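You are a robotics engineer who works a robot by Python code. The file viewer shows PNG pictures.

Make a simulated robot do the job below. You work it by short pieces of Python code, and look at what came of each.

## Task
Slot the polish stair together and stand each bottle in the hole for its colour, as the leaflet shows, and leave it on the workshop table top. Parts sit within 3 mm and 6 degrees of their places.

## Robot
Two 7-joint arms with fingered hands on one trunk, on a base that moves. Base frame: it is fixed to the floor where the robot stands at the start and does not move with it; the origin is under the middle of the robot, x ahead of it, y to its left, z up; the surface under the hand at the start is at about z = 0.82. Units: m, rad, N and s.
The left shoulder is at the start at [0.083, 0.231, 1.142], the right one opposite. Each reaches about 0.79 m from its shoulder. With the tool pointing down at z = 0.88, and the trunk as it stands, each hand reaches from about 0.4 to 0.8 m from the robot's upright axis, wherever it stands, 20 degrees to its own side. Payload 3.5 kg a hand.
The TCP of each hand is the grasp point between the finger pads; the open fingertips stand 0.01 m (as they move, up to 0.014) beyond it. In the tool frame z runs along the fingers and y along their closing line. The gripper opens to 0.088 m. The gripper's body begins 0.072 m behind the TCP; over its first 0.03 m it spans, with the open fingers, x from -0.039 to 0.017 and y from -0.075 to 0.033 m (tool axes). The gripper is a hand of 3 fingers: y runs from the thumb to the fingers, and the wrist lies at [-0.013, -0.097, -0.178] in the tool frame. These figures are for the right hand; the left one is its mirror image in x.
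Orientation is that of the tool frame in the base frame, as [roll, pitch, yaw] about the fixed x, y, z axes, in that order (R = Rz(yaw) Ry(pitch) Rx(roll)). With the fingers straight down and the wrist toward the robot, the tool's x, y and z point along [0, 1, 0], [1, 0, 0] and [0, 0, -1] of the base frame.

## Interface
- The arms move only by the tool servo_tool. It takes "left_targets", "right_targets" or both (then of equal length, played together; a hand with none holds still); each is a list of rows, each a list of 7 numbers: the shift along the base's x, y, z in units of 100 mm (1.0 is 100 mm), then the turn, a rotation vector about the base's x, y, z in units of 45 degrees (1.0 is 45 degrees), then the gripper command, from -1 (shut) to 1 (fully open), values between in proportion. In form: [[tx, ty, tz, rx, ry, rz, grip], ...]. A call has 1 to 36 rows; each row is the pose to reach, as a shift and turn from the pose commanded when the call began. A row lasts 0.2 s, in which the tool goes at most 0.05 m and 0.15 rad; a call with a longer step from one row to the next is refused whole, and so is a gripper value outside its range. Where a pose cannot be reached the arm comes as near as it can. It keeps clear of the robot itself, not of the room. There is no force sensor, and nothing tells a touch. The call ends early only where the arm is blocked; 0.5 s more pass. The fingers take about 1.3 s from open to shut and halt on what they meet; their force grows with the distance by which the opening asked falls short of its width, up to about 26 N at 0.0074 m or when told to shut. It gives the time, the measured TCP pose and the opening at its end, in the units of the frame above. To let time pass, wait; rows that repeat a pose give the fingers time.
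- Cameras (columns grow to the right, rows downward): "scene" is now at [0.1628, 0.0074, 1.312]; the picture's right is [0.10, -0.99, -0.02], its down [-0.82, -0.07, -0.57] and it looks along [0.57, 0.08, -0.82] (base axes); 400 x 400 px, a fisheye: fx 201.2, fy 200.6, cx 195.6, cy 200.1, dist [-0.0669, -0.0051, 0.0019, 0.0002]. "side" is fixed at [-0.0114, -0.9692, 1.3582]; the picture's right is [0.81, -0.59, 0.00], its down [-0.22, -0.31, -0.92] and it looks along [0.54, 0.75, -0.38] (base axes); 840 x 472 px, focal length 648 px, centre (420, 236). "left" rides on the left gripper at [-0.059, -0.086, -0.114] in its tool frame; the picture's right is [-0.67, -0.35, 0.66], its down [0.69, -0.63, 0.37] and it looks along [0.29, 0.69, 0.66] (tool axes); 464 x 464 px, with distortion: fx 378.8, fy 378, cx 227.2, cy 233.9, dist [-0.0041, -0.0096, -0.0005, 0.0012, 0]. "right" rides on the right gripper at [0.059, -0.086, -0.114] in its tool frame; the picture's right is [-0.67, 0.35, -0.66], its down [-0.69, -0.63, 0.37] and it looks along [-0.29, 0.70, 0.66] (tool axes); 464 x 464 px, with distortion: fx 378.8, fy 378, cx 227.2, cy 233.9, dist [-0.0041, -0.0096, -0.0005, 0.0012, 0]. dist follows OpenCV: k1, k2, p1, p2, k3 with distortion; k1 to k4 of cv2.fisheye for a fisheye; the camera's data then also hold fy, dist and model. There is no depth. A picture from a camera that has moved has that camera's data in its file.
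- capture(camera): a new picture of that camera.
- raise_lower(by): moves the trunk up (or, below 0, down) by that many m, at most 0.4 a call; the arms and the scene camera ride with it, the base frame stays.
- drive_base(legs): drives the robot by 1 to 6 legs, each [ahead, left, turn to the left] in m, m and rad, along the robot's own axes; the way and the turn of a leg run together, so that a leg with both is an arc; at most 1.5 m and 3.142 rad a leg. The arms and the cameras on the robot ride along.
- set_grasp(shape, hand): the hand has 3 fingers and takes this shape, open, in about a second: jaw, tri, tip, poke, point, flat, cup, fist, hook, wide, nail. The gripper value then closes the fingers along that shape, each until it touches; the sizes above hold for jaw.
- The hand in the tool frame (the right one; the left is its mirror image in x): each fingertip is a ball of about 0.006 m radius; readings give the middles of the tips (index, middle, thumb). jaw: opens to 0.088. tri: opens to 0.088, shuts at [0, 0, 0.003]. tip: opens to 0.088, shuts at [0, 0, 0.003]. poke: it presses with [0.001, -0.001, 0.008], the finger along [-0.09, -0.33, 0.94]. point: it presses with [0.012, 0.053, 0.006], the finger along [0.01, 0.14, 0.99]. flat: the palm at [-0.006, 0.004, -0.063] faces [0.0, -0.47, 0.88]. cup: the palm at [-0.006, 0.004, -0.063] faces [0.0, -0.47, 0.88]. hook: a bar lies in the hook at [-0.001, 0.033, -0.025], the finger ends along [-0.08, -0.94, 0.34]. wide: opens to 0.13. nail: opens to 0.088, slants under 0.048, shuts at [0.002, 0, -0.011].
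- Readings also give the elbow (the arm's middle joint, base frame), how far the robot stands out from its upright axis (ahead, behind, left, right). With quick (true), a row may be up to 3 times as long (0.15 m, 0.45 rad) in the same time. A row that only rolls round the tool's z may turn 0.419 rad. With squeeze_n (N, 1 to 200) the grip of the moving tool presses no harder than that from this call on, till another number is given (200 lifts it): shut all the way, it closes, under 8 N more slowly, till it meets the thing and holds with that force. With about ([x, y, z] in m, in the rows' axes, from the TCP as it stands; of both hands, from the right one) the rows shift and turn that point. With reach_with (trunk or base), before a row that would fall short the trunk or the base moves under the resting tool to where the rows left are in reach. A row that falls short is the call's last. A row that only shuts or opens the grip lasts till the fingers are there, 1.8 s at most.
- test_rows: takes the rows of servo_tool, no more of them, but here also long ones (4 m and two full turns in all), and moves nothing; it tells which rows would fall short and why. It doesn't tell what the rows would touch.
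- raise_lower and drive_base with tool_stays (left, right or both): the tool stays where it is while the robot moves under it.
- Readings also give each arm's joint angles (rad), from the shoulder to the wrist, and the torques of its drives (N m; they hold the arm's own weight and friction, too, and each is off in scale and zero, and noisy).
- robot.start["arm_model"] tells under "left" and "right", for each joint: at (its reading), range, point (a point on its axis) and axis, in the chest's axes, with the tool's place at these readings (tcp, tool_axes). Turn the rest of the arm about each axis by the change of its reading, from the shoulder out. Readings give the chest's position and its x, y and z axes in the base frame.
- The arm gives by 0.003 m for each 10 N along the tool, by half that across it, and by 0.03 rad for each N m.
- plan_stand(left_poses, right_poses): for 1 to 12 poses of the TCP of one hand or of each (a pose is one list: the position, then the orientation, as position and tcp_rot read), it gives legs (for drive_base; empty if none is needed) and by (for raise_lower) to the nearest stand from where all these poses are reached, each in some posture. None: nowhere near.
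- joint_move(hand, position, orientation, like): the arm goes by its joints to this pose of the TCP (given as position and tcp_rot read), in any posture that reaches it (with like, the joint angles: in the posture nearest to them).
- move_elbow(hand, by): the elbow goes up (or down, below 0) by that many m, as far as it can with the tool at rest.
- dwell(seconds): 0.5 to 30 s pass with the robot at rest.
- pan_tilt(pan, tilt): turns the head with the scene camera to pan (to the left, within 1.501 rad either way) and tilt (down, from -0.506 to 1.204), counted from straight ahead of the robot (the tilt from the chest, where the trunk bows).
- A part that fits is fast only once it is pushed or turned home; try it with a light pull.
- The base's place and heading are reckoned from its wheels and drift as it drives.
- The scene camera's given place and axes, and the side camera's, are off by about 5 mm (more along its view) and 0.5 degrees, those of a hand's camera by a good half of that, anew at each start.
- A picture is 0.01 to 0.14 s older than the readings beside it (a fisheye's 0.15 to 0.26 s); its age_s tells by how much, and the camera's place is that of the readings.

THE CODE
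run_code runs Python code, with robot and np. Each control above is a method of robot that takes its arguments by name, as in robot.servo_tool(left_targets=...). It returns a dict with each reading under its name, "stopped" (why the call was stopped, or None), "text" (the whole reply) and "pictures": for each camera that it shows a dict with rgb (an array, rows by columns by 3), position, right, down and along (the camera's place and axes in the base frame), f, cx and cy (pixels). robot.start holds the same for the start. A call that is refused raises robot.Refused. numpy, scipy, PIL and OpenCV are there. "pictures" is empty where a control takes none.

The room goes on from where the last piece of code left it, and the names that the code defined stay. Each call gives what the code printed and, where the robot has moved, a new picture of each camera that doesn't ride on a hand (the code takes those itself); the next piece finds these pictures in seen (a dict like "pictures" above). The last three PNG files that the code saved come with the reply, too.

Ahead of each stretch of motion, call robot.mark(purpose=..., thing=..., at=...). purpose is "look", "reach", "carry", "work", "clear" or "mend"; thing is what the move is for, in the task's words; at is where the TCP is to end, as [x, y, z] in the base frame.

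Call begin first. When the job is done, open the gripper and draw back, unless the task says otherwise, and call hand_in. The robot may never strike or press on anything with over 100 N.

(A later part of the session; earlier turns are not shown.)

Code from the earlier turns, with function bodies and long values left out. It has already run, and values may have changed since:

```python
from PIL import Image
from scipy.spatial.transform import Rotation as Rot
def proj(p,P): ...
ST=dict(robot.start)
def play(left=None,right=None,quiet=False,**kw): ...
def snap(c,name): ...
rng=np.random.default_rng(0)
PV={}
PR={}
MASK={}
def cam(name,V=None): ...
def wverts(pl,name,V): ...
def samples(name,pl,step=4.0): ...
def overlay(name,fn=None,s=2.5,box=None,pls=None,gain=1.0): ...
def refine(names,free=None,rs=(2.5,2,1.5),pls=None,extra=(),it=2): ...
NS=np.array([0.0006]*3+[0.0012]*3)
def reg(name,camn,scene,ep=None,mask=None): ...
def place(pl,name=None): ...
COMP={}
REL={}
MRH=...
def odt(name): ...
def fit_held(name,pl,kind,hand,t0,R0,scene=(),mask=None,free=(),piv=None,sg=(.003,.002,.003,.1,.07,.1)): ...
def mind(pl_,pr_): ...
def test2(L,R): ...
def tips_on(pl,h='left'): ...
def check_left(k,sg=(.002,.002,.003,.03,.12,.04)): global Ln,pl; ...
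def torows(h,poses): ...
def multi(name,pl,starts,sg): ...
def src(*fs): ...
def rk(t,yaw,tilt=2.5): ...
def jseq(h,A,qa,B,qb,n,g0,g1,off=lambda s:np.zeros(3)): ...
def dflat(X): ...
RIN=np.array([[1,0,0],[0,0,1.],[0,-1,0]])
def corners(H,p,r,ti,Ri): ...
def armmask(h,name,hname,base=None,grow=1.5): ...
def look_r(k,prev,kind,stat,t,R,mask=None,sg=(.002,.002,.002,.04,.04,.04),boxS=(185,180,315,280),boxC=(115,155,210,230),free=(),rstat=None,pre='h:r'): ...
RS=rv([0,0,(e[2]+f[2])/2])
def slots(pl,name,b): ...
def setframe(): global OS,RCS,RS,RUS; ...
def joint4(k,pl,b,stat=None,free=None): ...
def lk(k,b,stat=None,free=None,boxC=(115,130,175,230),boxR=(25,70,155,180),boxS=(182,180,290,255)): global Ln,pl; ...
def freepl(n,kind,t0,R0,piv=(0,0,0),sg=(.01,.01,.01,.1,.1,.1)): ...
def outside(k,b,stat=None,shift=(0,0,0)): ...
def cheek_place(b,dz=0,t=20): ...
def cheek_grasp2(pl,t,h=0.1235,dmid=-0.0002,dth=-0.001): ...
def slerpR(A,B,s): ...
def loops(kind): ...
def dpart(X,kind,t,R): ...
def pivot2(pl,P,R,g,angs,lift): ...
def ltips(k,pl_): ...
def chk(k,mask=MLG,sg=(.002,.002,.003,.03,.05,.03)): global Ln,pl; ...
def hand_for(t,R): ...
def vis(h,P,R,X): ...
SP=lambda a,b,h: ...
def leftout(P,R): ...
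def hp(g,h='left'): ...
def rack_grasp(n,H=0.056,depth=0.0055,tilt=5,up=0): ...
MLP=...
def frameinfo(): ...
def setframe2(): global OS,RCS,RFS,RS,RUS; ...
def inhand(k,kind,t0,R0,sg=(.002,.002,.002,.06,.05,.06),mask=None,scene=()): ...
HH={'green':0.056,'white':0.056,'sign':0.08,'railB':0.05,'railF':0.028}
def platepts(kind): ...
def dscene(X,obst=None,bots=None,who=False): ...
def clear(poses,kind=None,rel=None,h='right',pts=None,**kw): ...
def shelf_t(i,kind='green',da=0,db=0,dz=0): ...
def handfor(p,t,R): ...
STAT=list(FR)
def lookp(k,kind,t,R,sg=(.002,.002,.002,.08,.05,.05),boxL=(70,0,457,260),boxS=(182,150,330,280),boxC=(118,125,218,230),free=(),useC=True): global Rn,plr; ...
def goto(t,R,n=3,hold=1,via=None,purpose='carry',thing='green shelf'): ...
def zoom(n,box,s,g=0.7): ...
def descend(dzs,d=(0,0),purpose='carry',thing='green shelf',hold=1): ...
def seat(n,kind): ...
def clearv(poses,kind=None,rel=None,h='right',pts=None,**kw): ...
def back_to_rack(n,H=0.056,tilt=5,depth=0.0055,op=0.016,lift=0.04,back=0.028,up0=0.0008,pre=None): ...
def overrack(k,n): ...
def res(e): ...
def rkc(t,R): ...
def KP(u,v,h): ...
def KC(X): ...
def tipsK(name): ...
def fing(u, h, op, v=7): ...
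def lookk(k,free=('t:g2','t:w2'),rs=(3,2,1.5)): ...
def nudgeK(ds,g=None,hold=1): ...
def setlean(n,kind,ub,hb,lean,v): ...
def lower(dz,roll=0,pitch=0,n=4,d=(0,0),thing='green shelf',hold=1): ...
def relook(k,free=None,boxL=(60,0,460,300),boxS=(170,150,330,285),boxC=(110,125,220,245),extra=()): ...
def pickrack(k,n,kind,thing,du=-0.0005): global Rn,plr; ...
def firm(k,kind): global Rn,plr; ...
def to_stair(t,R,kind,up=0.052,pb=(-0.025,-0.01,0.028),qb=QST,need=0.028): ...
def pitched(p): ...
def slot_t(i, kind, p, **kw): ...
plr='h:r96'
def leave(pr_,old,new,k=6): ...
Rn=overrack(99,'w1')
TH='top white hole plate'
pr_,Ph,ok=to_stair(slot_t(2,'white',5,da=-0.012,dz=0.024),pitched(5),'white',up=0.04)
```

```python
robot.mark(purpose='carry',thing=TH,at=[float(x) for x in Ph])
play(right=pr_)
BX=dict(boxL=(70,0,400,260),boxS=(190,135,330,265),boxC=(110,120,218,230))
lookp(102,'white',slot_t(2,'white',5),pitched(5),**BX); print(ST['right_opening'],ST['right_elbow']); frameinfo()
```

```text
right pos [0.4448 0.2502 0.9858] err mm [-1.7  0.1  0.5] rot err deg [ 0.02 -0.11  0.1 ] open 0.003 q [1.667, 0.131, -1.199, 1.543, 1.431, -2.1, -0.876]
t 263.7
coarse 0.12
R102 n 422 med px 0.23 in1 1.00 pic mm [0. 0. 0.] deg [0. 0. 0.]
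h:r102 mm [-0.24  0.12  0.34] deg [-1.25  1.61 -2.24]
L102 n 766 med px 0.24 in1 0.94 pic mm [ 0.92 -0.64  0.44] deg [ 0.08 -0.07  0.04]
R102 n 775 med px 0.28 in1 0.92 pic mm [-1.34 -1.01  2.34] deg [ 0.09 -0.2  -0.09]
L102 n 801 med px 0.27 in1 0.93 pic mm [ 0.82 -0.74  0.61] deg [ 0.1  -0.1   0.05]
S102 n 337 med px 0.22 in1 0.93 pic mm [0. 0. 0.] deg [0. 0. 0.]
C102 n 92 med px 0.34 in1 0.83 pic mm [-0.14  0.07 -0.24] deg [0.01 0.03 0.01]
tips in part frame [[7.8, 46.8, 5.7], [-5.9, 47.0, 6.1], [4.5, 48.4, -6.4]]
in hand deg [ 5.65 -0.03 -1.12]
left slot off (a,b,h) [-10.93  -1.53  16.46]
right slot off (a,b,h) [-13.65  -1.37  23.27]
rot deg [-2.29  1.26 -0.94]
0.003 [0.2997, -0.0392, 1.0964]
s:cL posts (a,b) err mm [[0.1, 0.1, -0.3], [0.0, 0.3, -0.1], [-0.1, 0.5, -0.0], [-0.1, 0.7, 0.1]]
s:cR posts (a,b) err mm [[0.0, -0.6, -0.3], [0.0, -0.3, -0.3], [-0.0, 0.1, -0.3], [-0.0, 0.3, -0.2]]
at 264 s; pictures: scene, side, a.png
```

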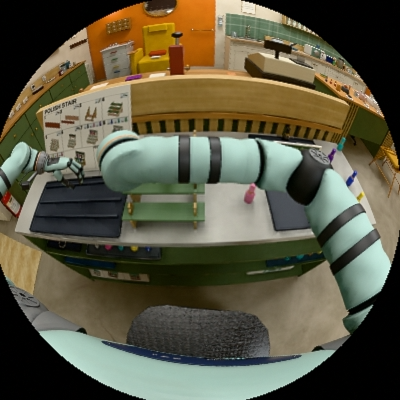

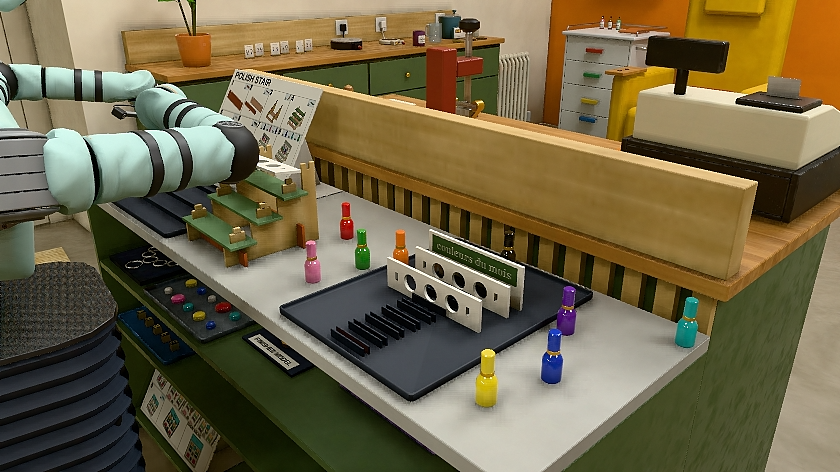

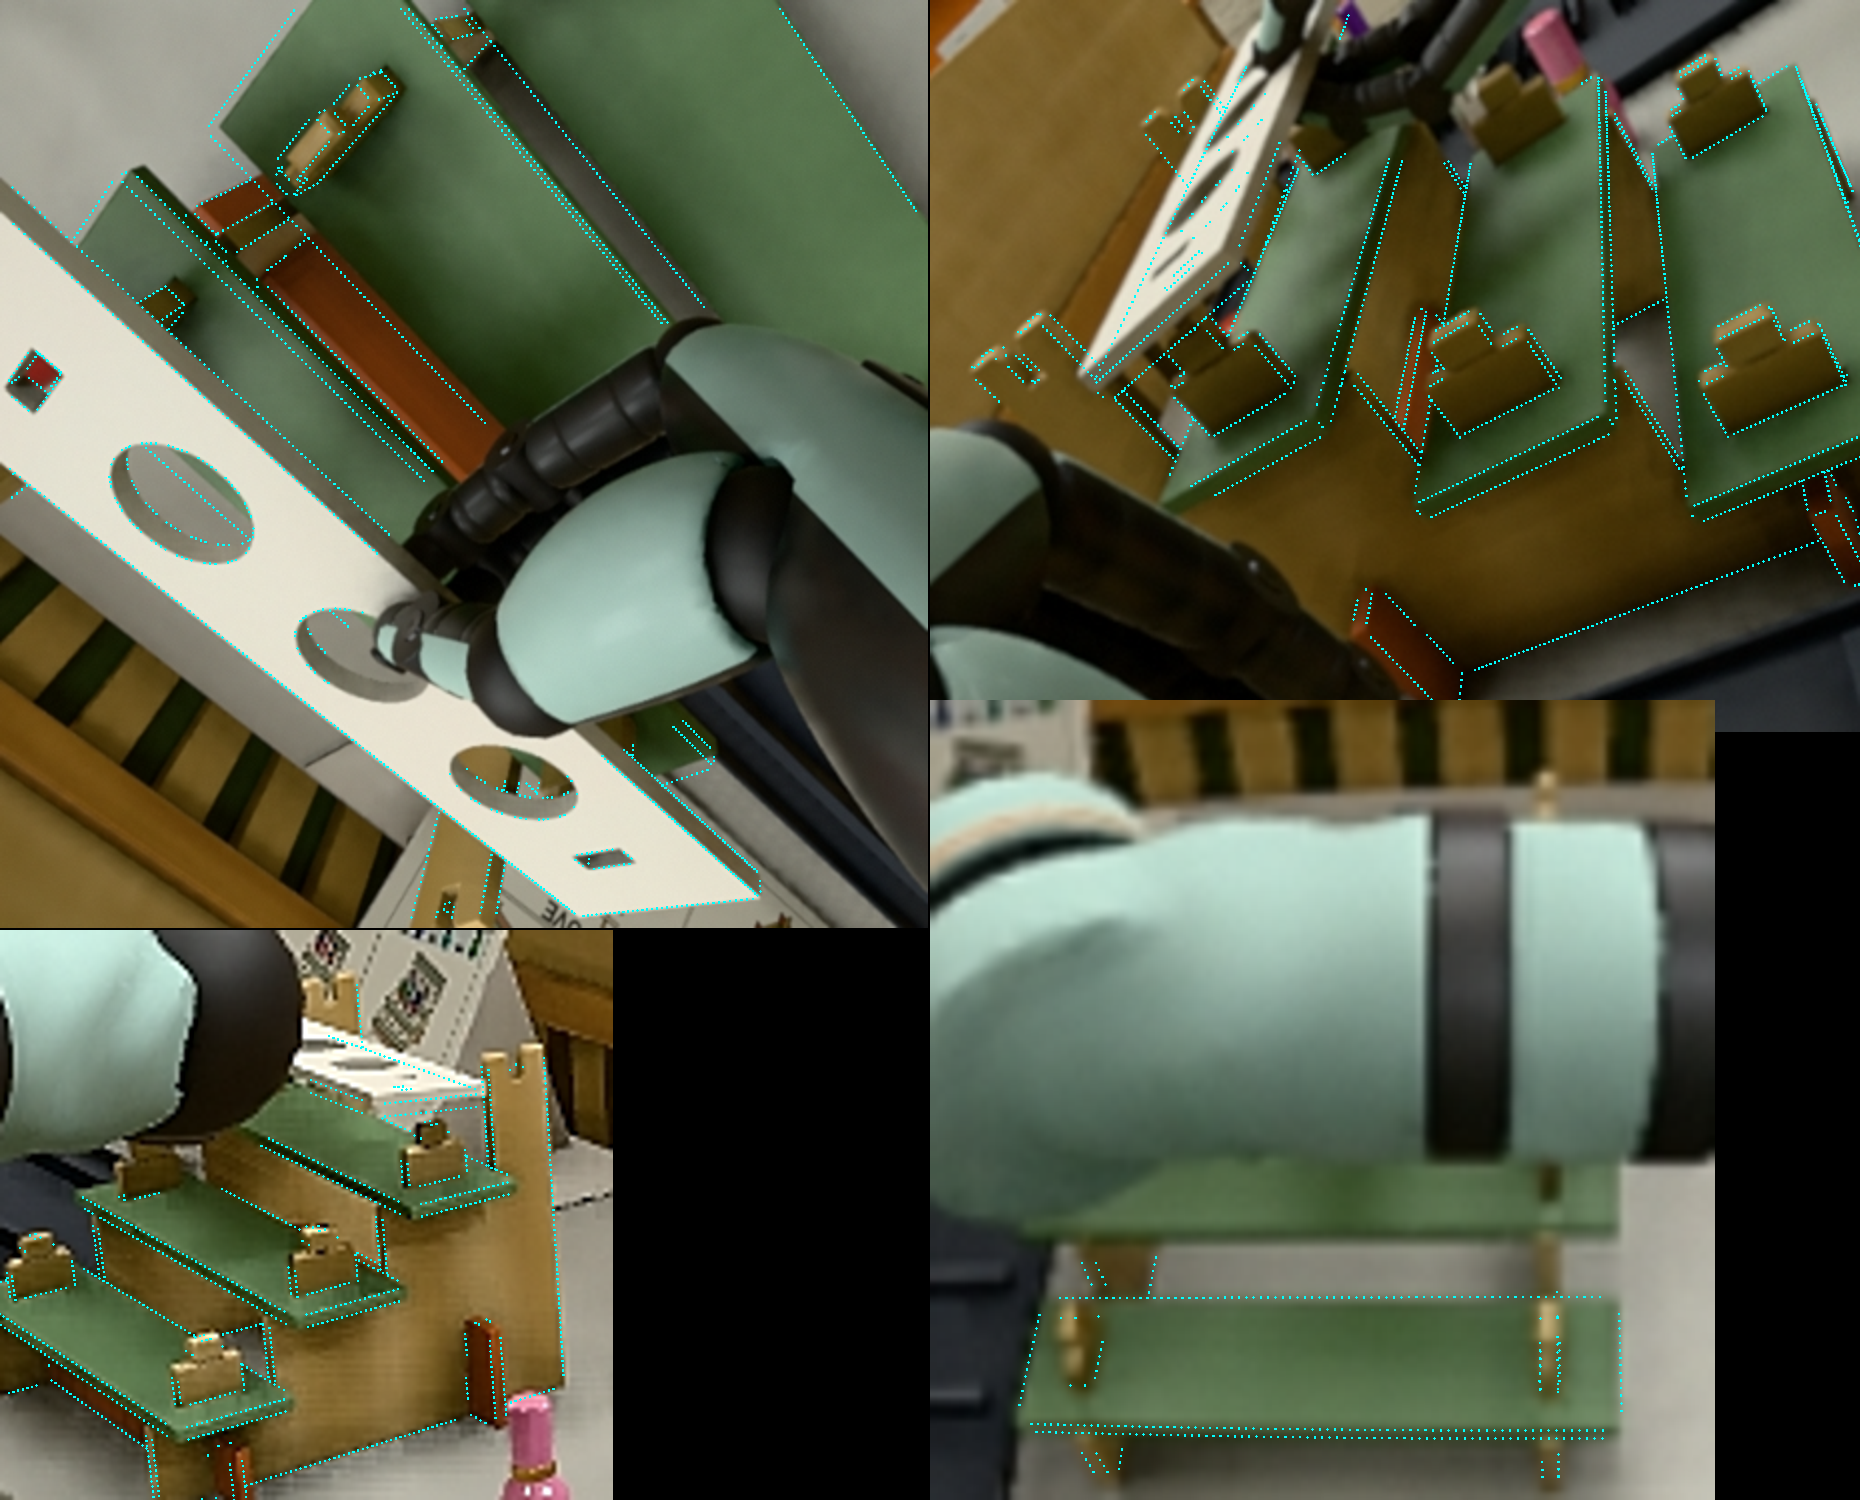

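```python
def coarsepix(pairs,par,sg,n=1200,it=9,caps=(8,2.0)):
    sg=np.array(sg,float); dat=[]
    for name,pl in pairs:
        sm=samples(name,pl,step=6)
        if sm is None or not len(sm['u']): continue
        def U_():
            W=wverts(pl,name,PV); return proj(cam(name),W[sm['a']]+(W[sm['b']]-W[sm['a']])*sm['s'])
        U0=U_(); J=[]
        for j in range(len(sg)): PV[par][j]+=1e-4; J.append((U_()-U0)/1e-4); PV[par][j]-=1e-4
        k=np.round(np.arctan2(sm['tg'][:,0],-sm['tg'][:,1])/(np.pi/12)).astype(int)%12
        cnt=np.bincount(sm['I'])[sm['I']]; dat.append((name,U0,np.array(J),k,1/np.sqrt(np.maximum(1,cnt/2))))
    def score(Dl,cap):
        tot=0;wt=0
        for name,U0,J,k,w in dat:
            u=U0+np.einsum('nj,jpk->npk',Dl,J); T=odt(name); H,W=T.shape[1:]
            ui=np.clip(u[...,0].round().astype(int),0,W-1); vi=np.clip(u[...,1].round().astype(int),0,H-1)
            tot=tot+(np.minimum(T[k[None],vi,ui],cap)/cap*w).sum(1); wt+=w.sum()
        return tot/wt
    s=sg.copy(); E=np.zeros((1,len(sg)))
    for i in range(it):
        cap=caps[0]*(caps[1]/caps[0])**(i/(it-1))
        Dl=np.r_[E,E[rng.integers(len(E),size=n)]+rng.normal(size=(n,len(sg)))*s*rng.uniform(0.2,1,(n,1))]
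        sc=score(Dl,cap); o=np.argsort(sc)[:max(6,50-6*i)]; E=Dl[o]; s=s*0.7
    PV[par][:len(sg)]+=E[0]; return float(sc[o[0]])
LREF='L99'
def lookp(k,kind,t,R,sg=(.002,.002,.002,.08,.05,.05),boxL=(70,0,457,260),boxS=(182,150,330,280),boxC=(118,125,218,230),free=(),useC=True,new=True,lmask=None):
    global Rn,plr,LREF
    Rn,Ln_,Sn,Cn,p='R%d'%k,'L%d'%k,'S%d'%k,'C%d'%k,'h:r%d'%k
    if new:
        for c_,n in(('right',Rn),('left',Ln_),('side',Sn),('scene',Cn)): snap(c_,n)
    t0,R0=REL[plr](PV)
    if 'pic:'+Rn in PV: PV['pic:'+Rn][:]=0
    fit_held(Rn,p,kind,'right',t0,R0,[],MRH,sg=sg); plr=p
    reg(Rn,'right',[p]+STAT,None,MRH); PR['pic:'+Rn]=(np.zeros(6),NS*1.5); PV['pic:'+Rn][:]=0
    reg(Ln_,'left',[p]+STAT); COMP[Ln_]={'right':Rn}; PR['pic:'+Ln_]=(np.zeros(6),NS*2); PV['pic:'+Ln_][:]=PV['pic:'+LREF]; MASK[Ln_]=armmask('right',Ln_,Rn,MLP)
    reg(Sn,'side',[p]+STAT); COMP[Sn]={'right':Rn}; MASK[Sn]=armmask('right',Sn,Rn)
    reg(Cn,'scene',[p]+STAT); COMP[Cn]={'right':Rn}; MASK[Cn]=armmask('right',Cn,Rn)
    refine([Ln_],free=lambda n:n=='pic:'+Ln_,rs=(3,2),pls=STAT)
    print('search',round(coarsepix([(Rn,o) for o in STAT]+[(Ln_,p),(Sn,p)],'pic:'+Rn,(.002,.002,.002,.002,.002,.002)),2),(PV['pic:'+Rn][:3]*1e3).round(1))
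    ns=[Rn,Ln_,Sn]+([Cn] if useC else [])
    refine(ns,free=lambda n:n in[p]+['pic:'+x for x in(Rn,Ln_,Cn)]+list(free),rs=(2.5,2,1.5))
    tips_on(p,'right'); ti,Ri=REL[p](PV); print('in hand deg',np.degrees(Rot.from_matrix(Ri@RIN.T).as_rotvec()).round(2),'open',ST['right_opening'])
    t_,R_=place(p,Rn); c0=np.array([0,HH[kind]/2 if kind!='sign' else 0,0])
    for s,nm in((1,'left'),(-1,'right')):
        l=c0+[0.085*s*np.sign((R.T@RS[:,1])[0]),0,0]; print(nm,'slot off (a,b,h)',(((t_+R_@l)-(t+R@l))@RS*1e3).round(2))
    print('rot deg',(np.degrees(Rot.from_matrix(R_@R.T).as_rotvec())@RS).round(2))
    im=Image.new('RGB',(1860,1500)); im.paste(overlay(Rn,s=2),(0,0)); im.paste(overlay(Ln_,s=min(930/(boxL[2]-boxL[0]),700/(boxL[3]-boxL[1])),box=boxL),(930,0)); im.paste(overlay(Sn,s=min(930/(boxS[2]-boxS[0]),570/(boxS[3]-boxS[1])),box=boxS),(0,930)); im.paste(overlay(Cn,s=min(930/(boxC[2]-boxC[0]),800/(boxC[3]-boxC[1])),box=boxC),(930,700)); im.save('a.png')
plr='h:r101'
lookp(102,'white',slot_t(2,'white',5),pitched(5),new=False,useC=False,**BX)
```

```text
coarse 0.12
R102 n 775 med px 0.32 in1 0.71 pic mm [0. 0. 0.] deg [0. 0. 0.]
h:r102 mm [-0.24  0.12  0.34] deg [-1.25  1.61 -2.24]
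L102 n 815 med px 0.27 in1 0.91 pic mm [ 0.91 -0.63  0.46] deg [ 0.08 -0.07  0.04]
search 0.33 [-2.5  1.5 -1.2]
R102 n 1001 med px 0.25 in1 0.98 pic mm [-2.73  1.6  -1.19] deg [ 0.07 -0.19  0.12]
L102 n 871 med px 0.27 in1 0.96 pic mm [ 0.82 -0.9   0.23] deg [ 0.12 -0.07  0.01]
S102 n 345 med px 0.20 in1 0.95 pic mm [0. 0. 0.] deg [0. 0. 0.]
tips in part frame [[7.9, 46.9, 5.7], [-5.8, 47.1, 6.0], [4.6, 48.4, -6.5]]
in hand deg [ 5.73  0.02 -1.15] open 0.003
left slot off (a,b,h) [-10.61  -1.44  20.72]
right slot off (a,b,h) [-12.98  -1.27  28.03]
rot deg [-2.45  1.11 -0.82]
at 264 s; pictures: a.png
```

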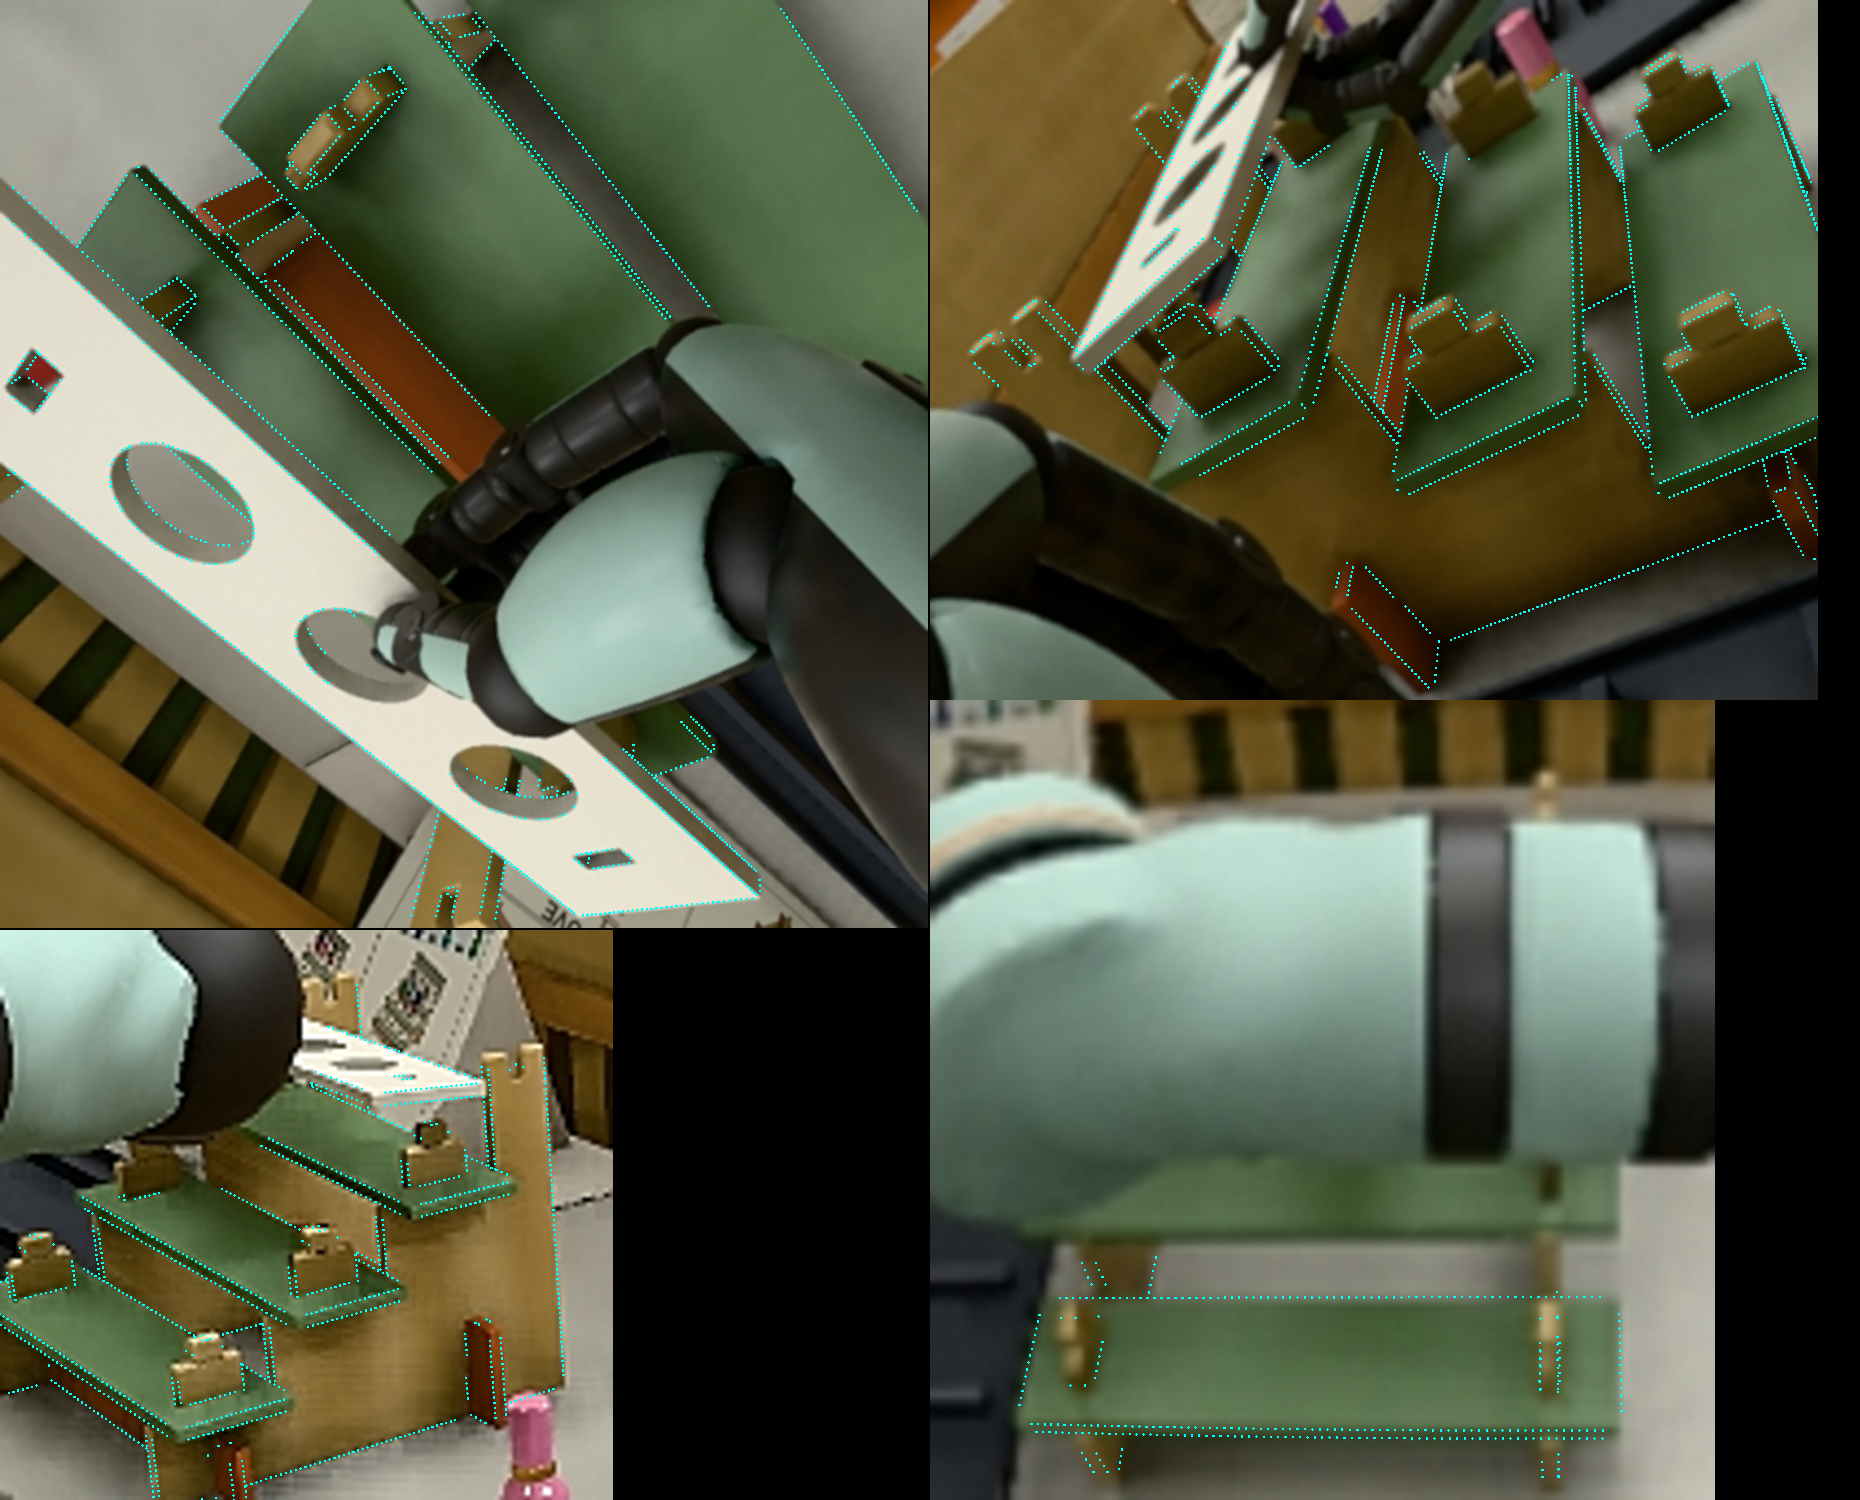

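```python
goto(slot_t(2,'white',5,da=-0.0015,db=0.0003,dz=0.0155),pitched(5),n=5,thing=TH)
lookp(103,'white',slot_t(2,'white',5),pitched(5),useC=False,**BX)
```

```text
move mm [10.3   1.29 -9.38]
right pos [0.4553 0.2526 0.9746] err mm [-1.3  0.2 -1.4] rot err deg [-0.34 -0.05 -0.27] open 0.0025 q [1.635, 0.133, -1.204, 1.527, 1.333, -2.012, -0.925]
t 265.0
coarse 0.11
R103 n 418 med px 0.21 in1 1.00 pic mm [0. 0. 0.] deg [0. 0. 0.]
h:r103 mm [ 0.31 -0.16 -0.  ] deg [-0.36 -0.45  1.28]
L103 n 736 med px 0.27 in1 0.94 pic mm [ 0.89 -0.7   0.54] deg [ 0.1  -0.1   0.04]
search 0.33 [-2.3  0.1 -1.1]
R103 n 988 med px 0.25 in1 0.96 pic mm [-2.5   0.53 -1.47] deg [ 0.11 -0.28  0.04]
L103 n 850 med px 0.27 in1 0.96 pic mm [ 0.71 -0.98  0.36] deg [ 0.15 -0.12  0.01]
S103 n 325 med px 0.22 in1 0.94 pic mm [0. 0. 0.] deg [0. 0. 0.]
tips in part frame [[8.6, 47.4, 5.7], [-7.9, 46.0, 6.2], [3.3, 47.8, -7.0]]
in hand deg [ 5.45 -0.34  0.13] open 0.0025
left slot off (a,b,h) [-1.26  1.28 16.42]
right slot off (a,b,h) [-1.75  1.3  13.58]
rot deg [ 0.96  0.28 -0.16]
at 265 s; pictures: scene, side, a.png
```

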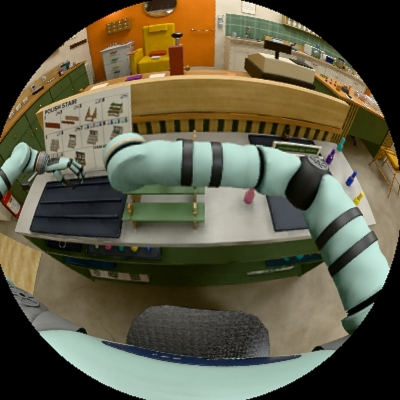

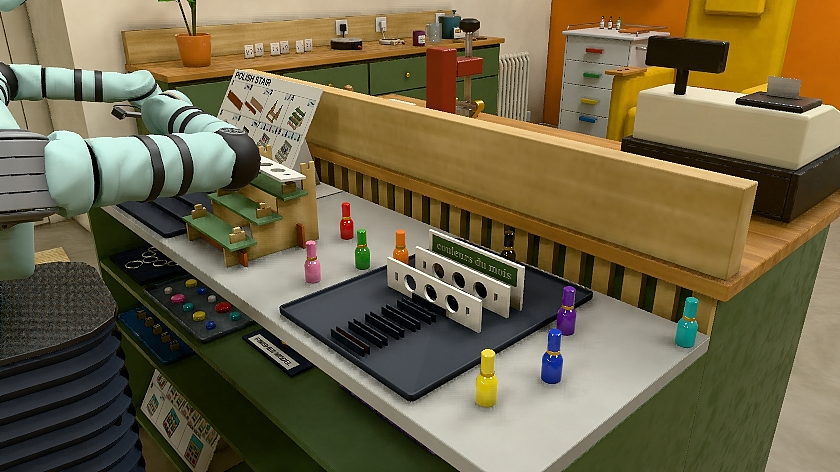

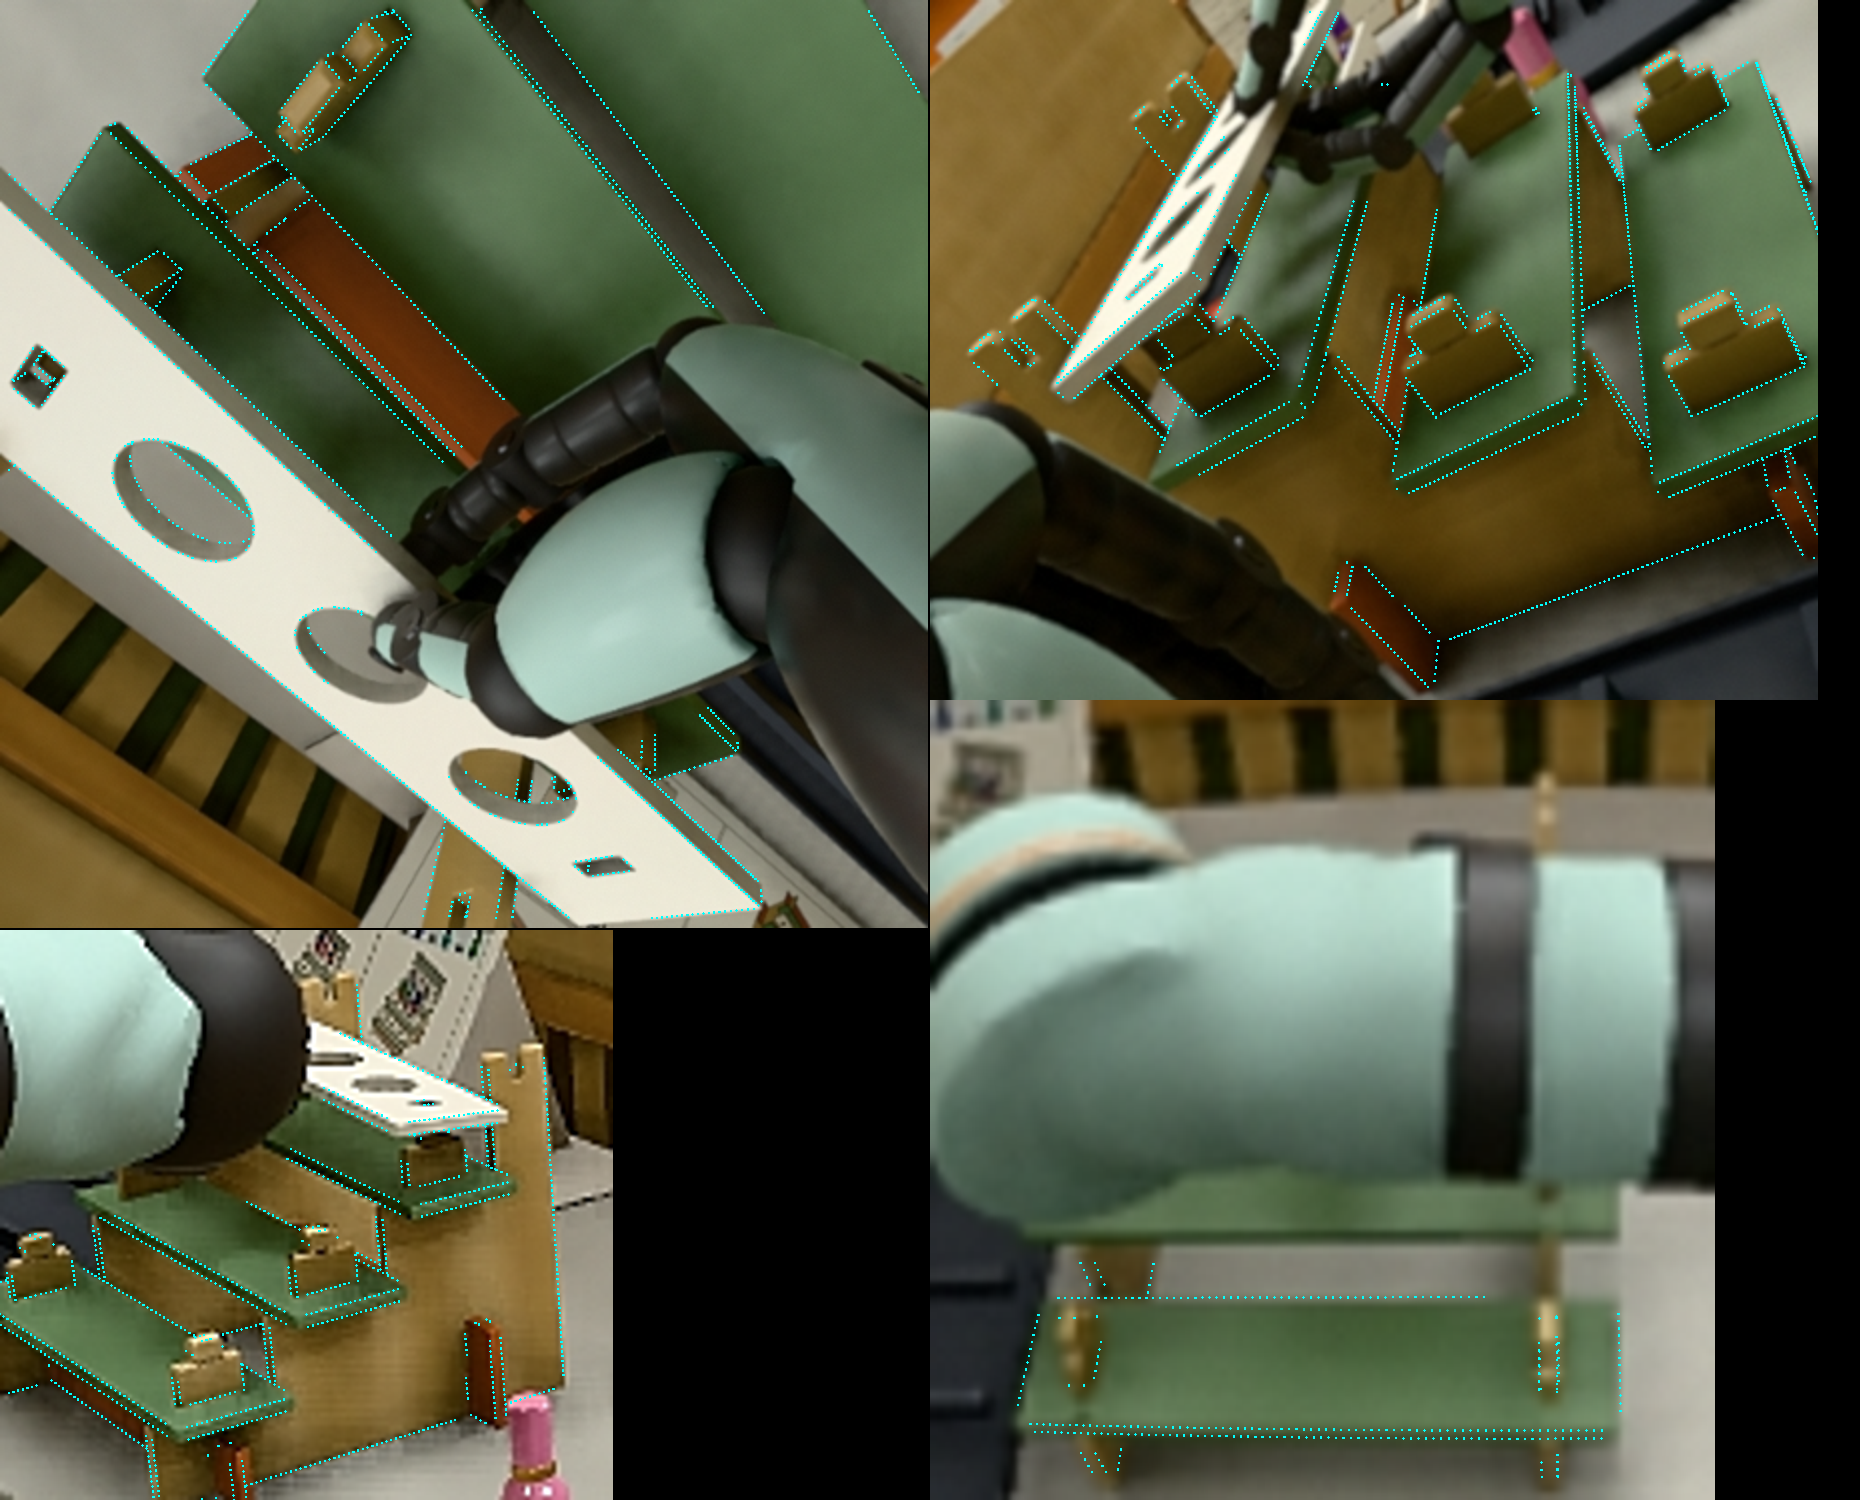

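```python
descend([1,3,5.5,8,10],d=(1.5,-1.0),thing=TH)
lookp(104,'white',slot_t(2,'white',5),pitched(5),useC=False,**BX)
```

```text
right pos [0.4571 0.2502 0.9657] err mm [-1.1 -1.4 -0.3] rot err deg [-0.26 -0.27 -0.33] open 0.0024 q [1.618, 0.133, -1.216, 1.52, 1.306, -1.988, -0.937]
t 266.3
coarse 0.11
R104 n 414 med px 0.19 in1 0.99 pic mm [0. 0. 0.] deg [0. 0. 0.]
h:r104 mm [ 0.28 -0.07 -0.05] deg [ 0.67 -0.37  0.8 ]
L104 n 713 med px 0.27 in1 0.94 pic mm [ 0.84 -0.51  0.31] deg [ 0.1  -0.11  0.06]
search 0.33 [-3.4  1.2  0. ]
R104 n 1011 med px 0.26 in1 0.96 pic mm [-3.43  0.93 -0.22] deg [ 0.1  -0.29  0.09]
L104 n 829 med px 0.28 in1 0.96 pic mm [ 0.76 -0.76  0.18] deg [ 0.14 -0.12  0.04]
S104 n 315 med px 0.20 in1 0.93 pic mm [0. 0. 0.] deg [0. 0. 0.]
tips in part frame [[8.5, 47.4, 5.8], [-7.3, 47.4, 6.1], [3.0, 47.6, -6.8]]
in hand deg [ 6.15 -0.57  0.87] open 0.0024
left slot off (a,b,h) [ 0.56 -0.49  9.33]
right slot off (a,b,h) [ 0.44 -0.41  3.9 ]
rot deg [ 1.83 -0.45 -0.05]
at 266 s; pictures: scene, side, a.png
```

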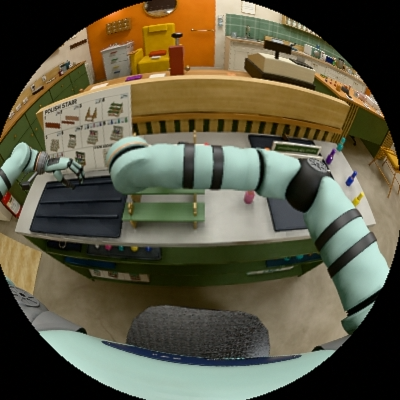

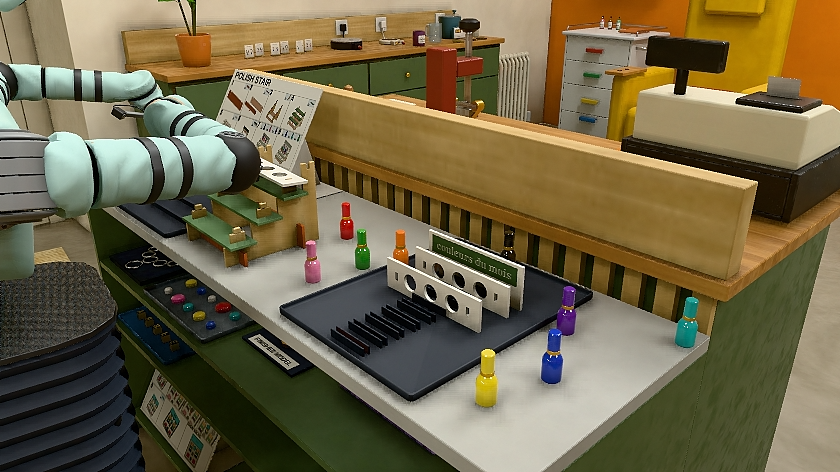

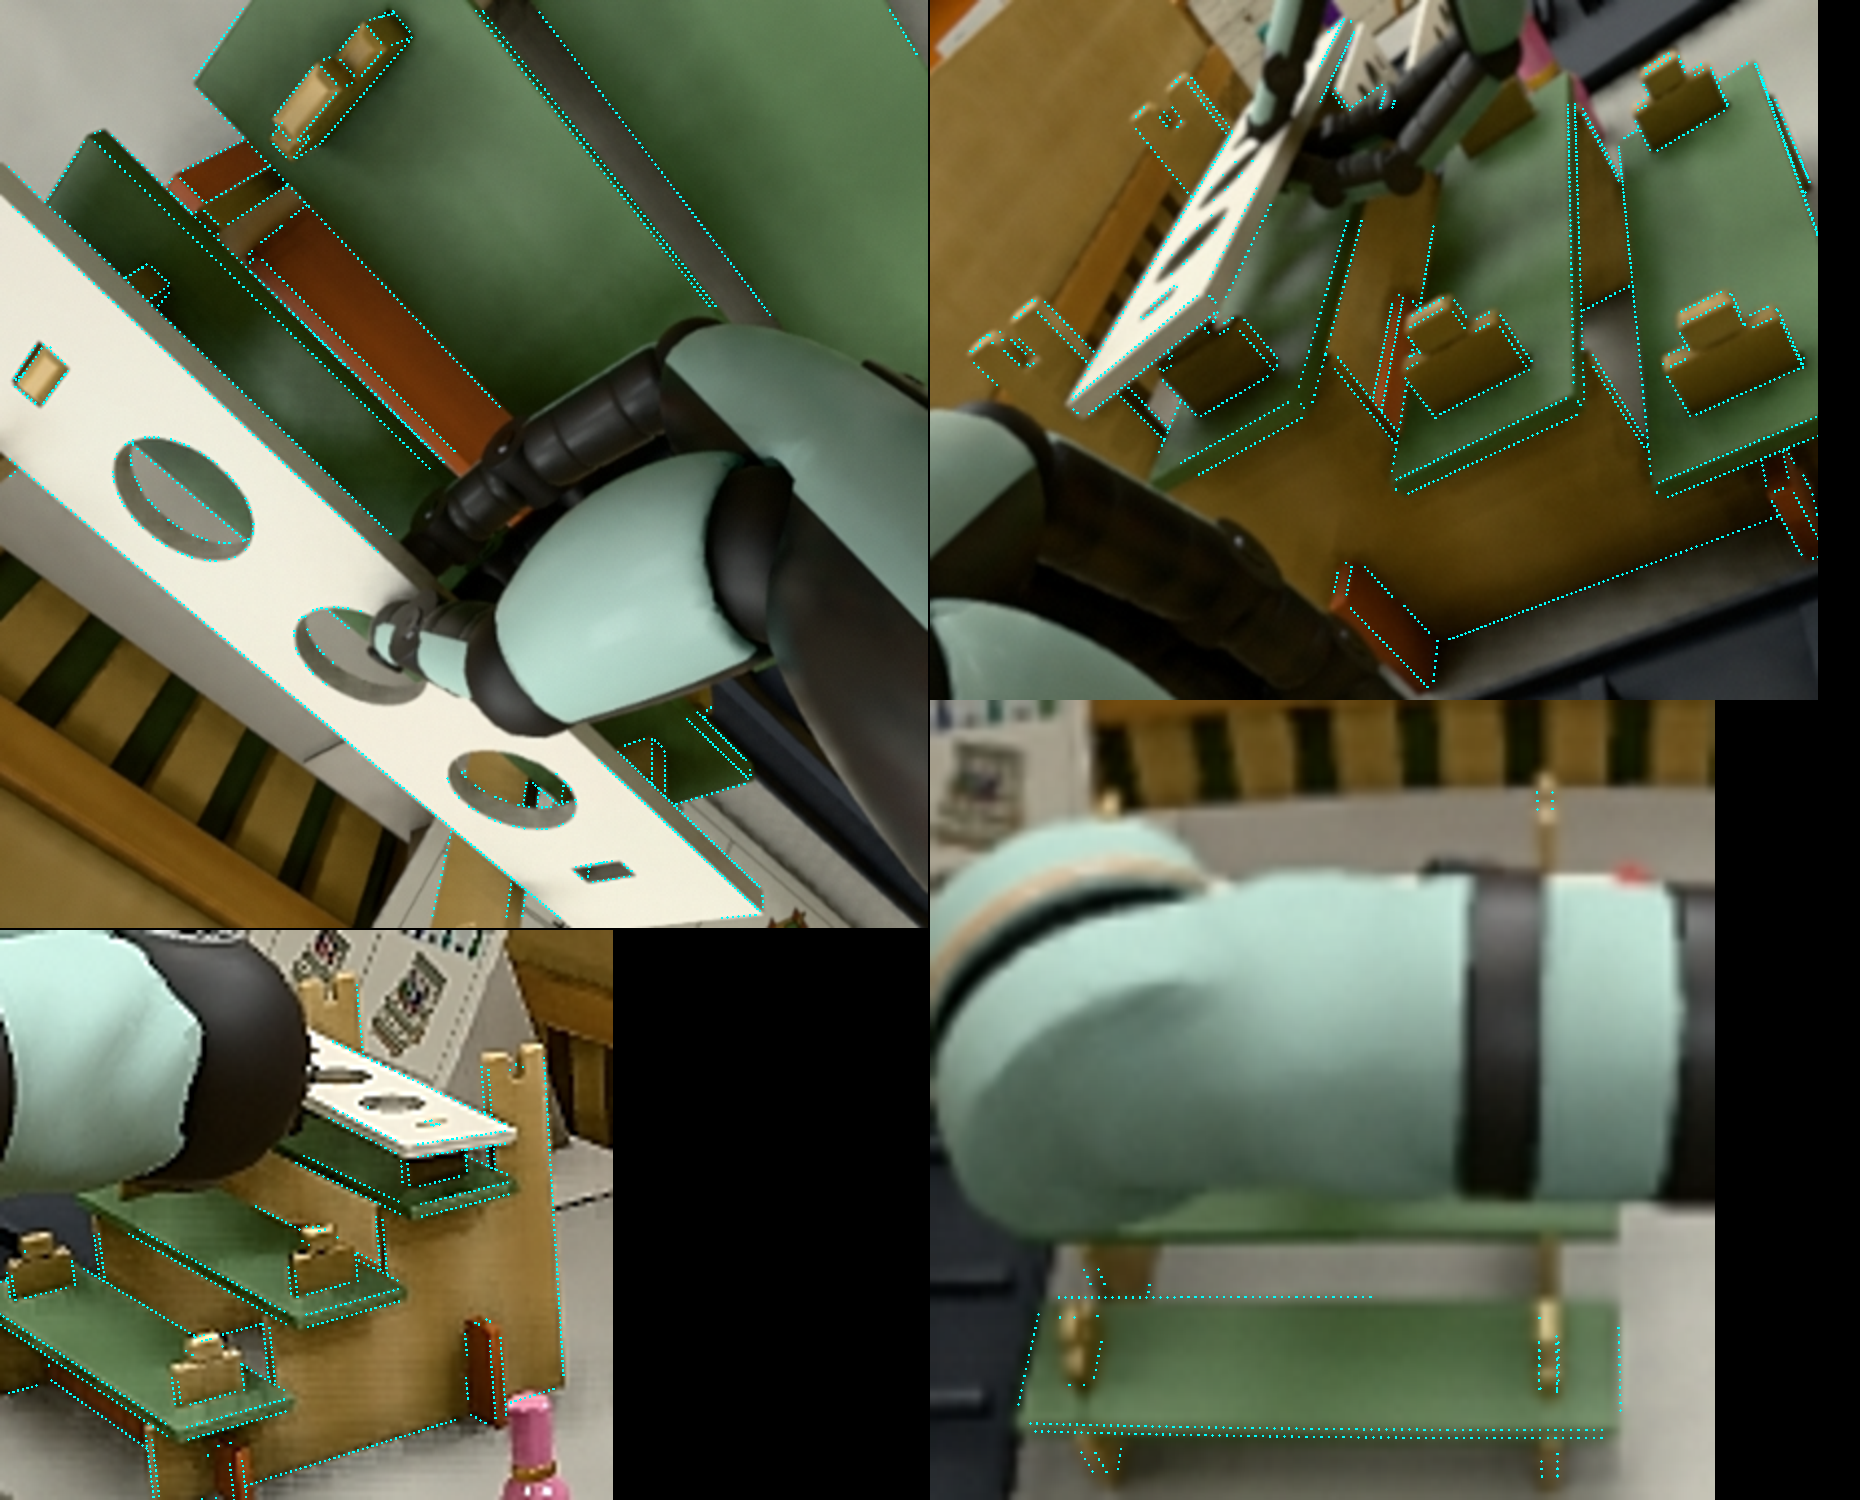

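```python
lower(3.0,roll=-1.7,n=3,d=(-0.2,0.7),thing=TH)
lookp(105,'white',slot_t(2,'white',5),pitched(5),useC=False,**BX)
```

```text
right pos [0.457  0.2516 0.962 ] err mm [-0.9 -0.7 -1. ] rot err deg [ 0.23 -0.1  -0.38] open 0.002 q [1.621, 0.122, -1.227, 1.504, 1.311, -1.997, -0.941]
t 267.3
coarse 0.15
R105 n 407 med px 0.19 in1 0.99 pic mm [0. 0. 0.] deg [0. 0. 0.]
h:r105 mm [0.26 0.   0.03] deg [ 1.16 -0.41  0.77]
L105 n 717 med px 0.25 in1 0.95 pic mm [ 1.14 -0.9   0.44] deg [ 0.1  -0.07  0.01]
search 0.33 [-1.3  0.5  0.1]
R105 n 1003 med px 0.29 in1 0.95 pic mm [-2.08  0.35  0.02] deg [ 0.07 -0.25  0.1 ]
L105 n 828 med px 0.27 in1 0.96 pic mm [ 1.07 -1.06  0.35] deg [ 0.13 -0.08 -0.  ]
S105 n 313 med px 0.21 in1 0.91 pic mm [0. 0. 0.] deg [0. 0. 0.]
tips in part frame [[8.4, 47.5, 5.8], [-7.4, 47.5, 6.3], [3.7, 46.9, -6.9]]
in hand deg [ 7.35 -0.83  1.58] open 0.002
left slot off (a,b,h) [ 0.07 -0.1   5.51]
right slot off (a,b,h) [ 0.37 -0.05  1.67]
rot deg [ 1.29 -1.61  0.08]
at 267 s; pictures: scene, side, a.png
```

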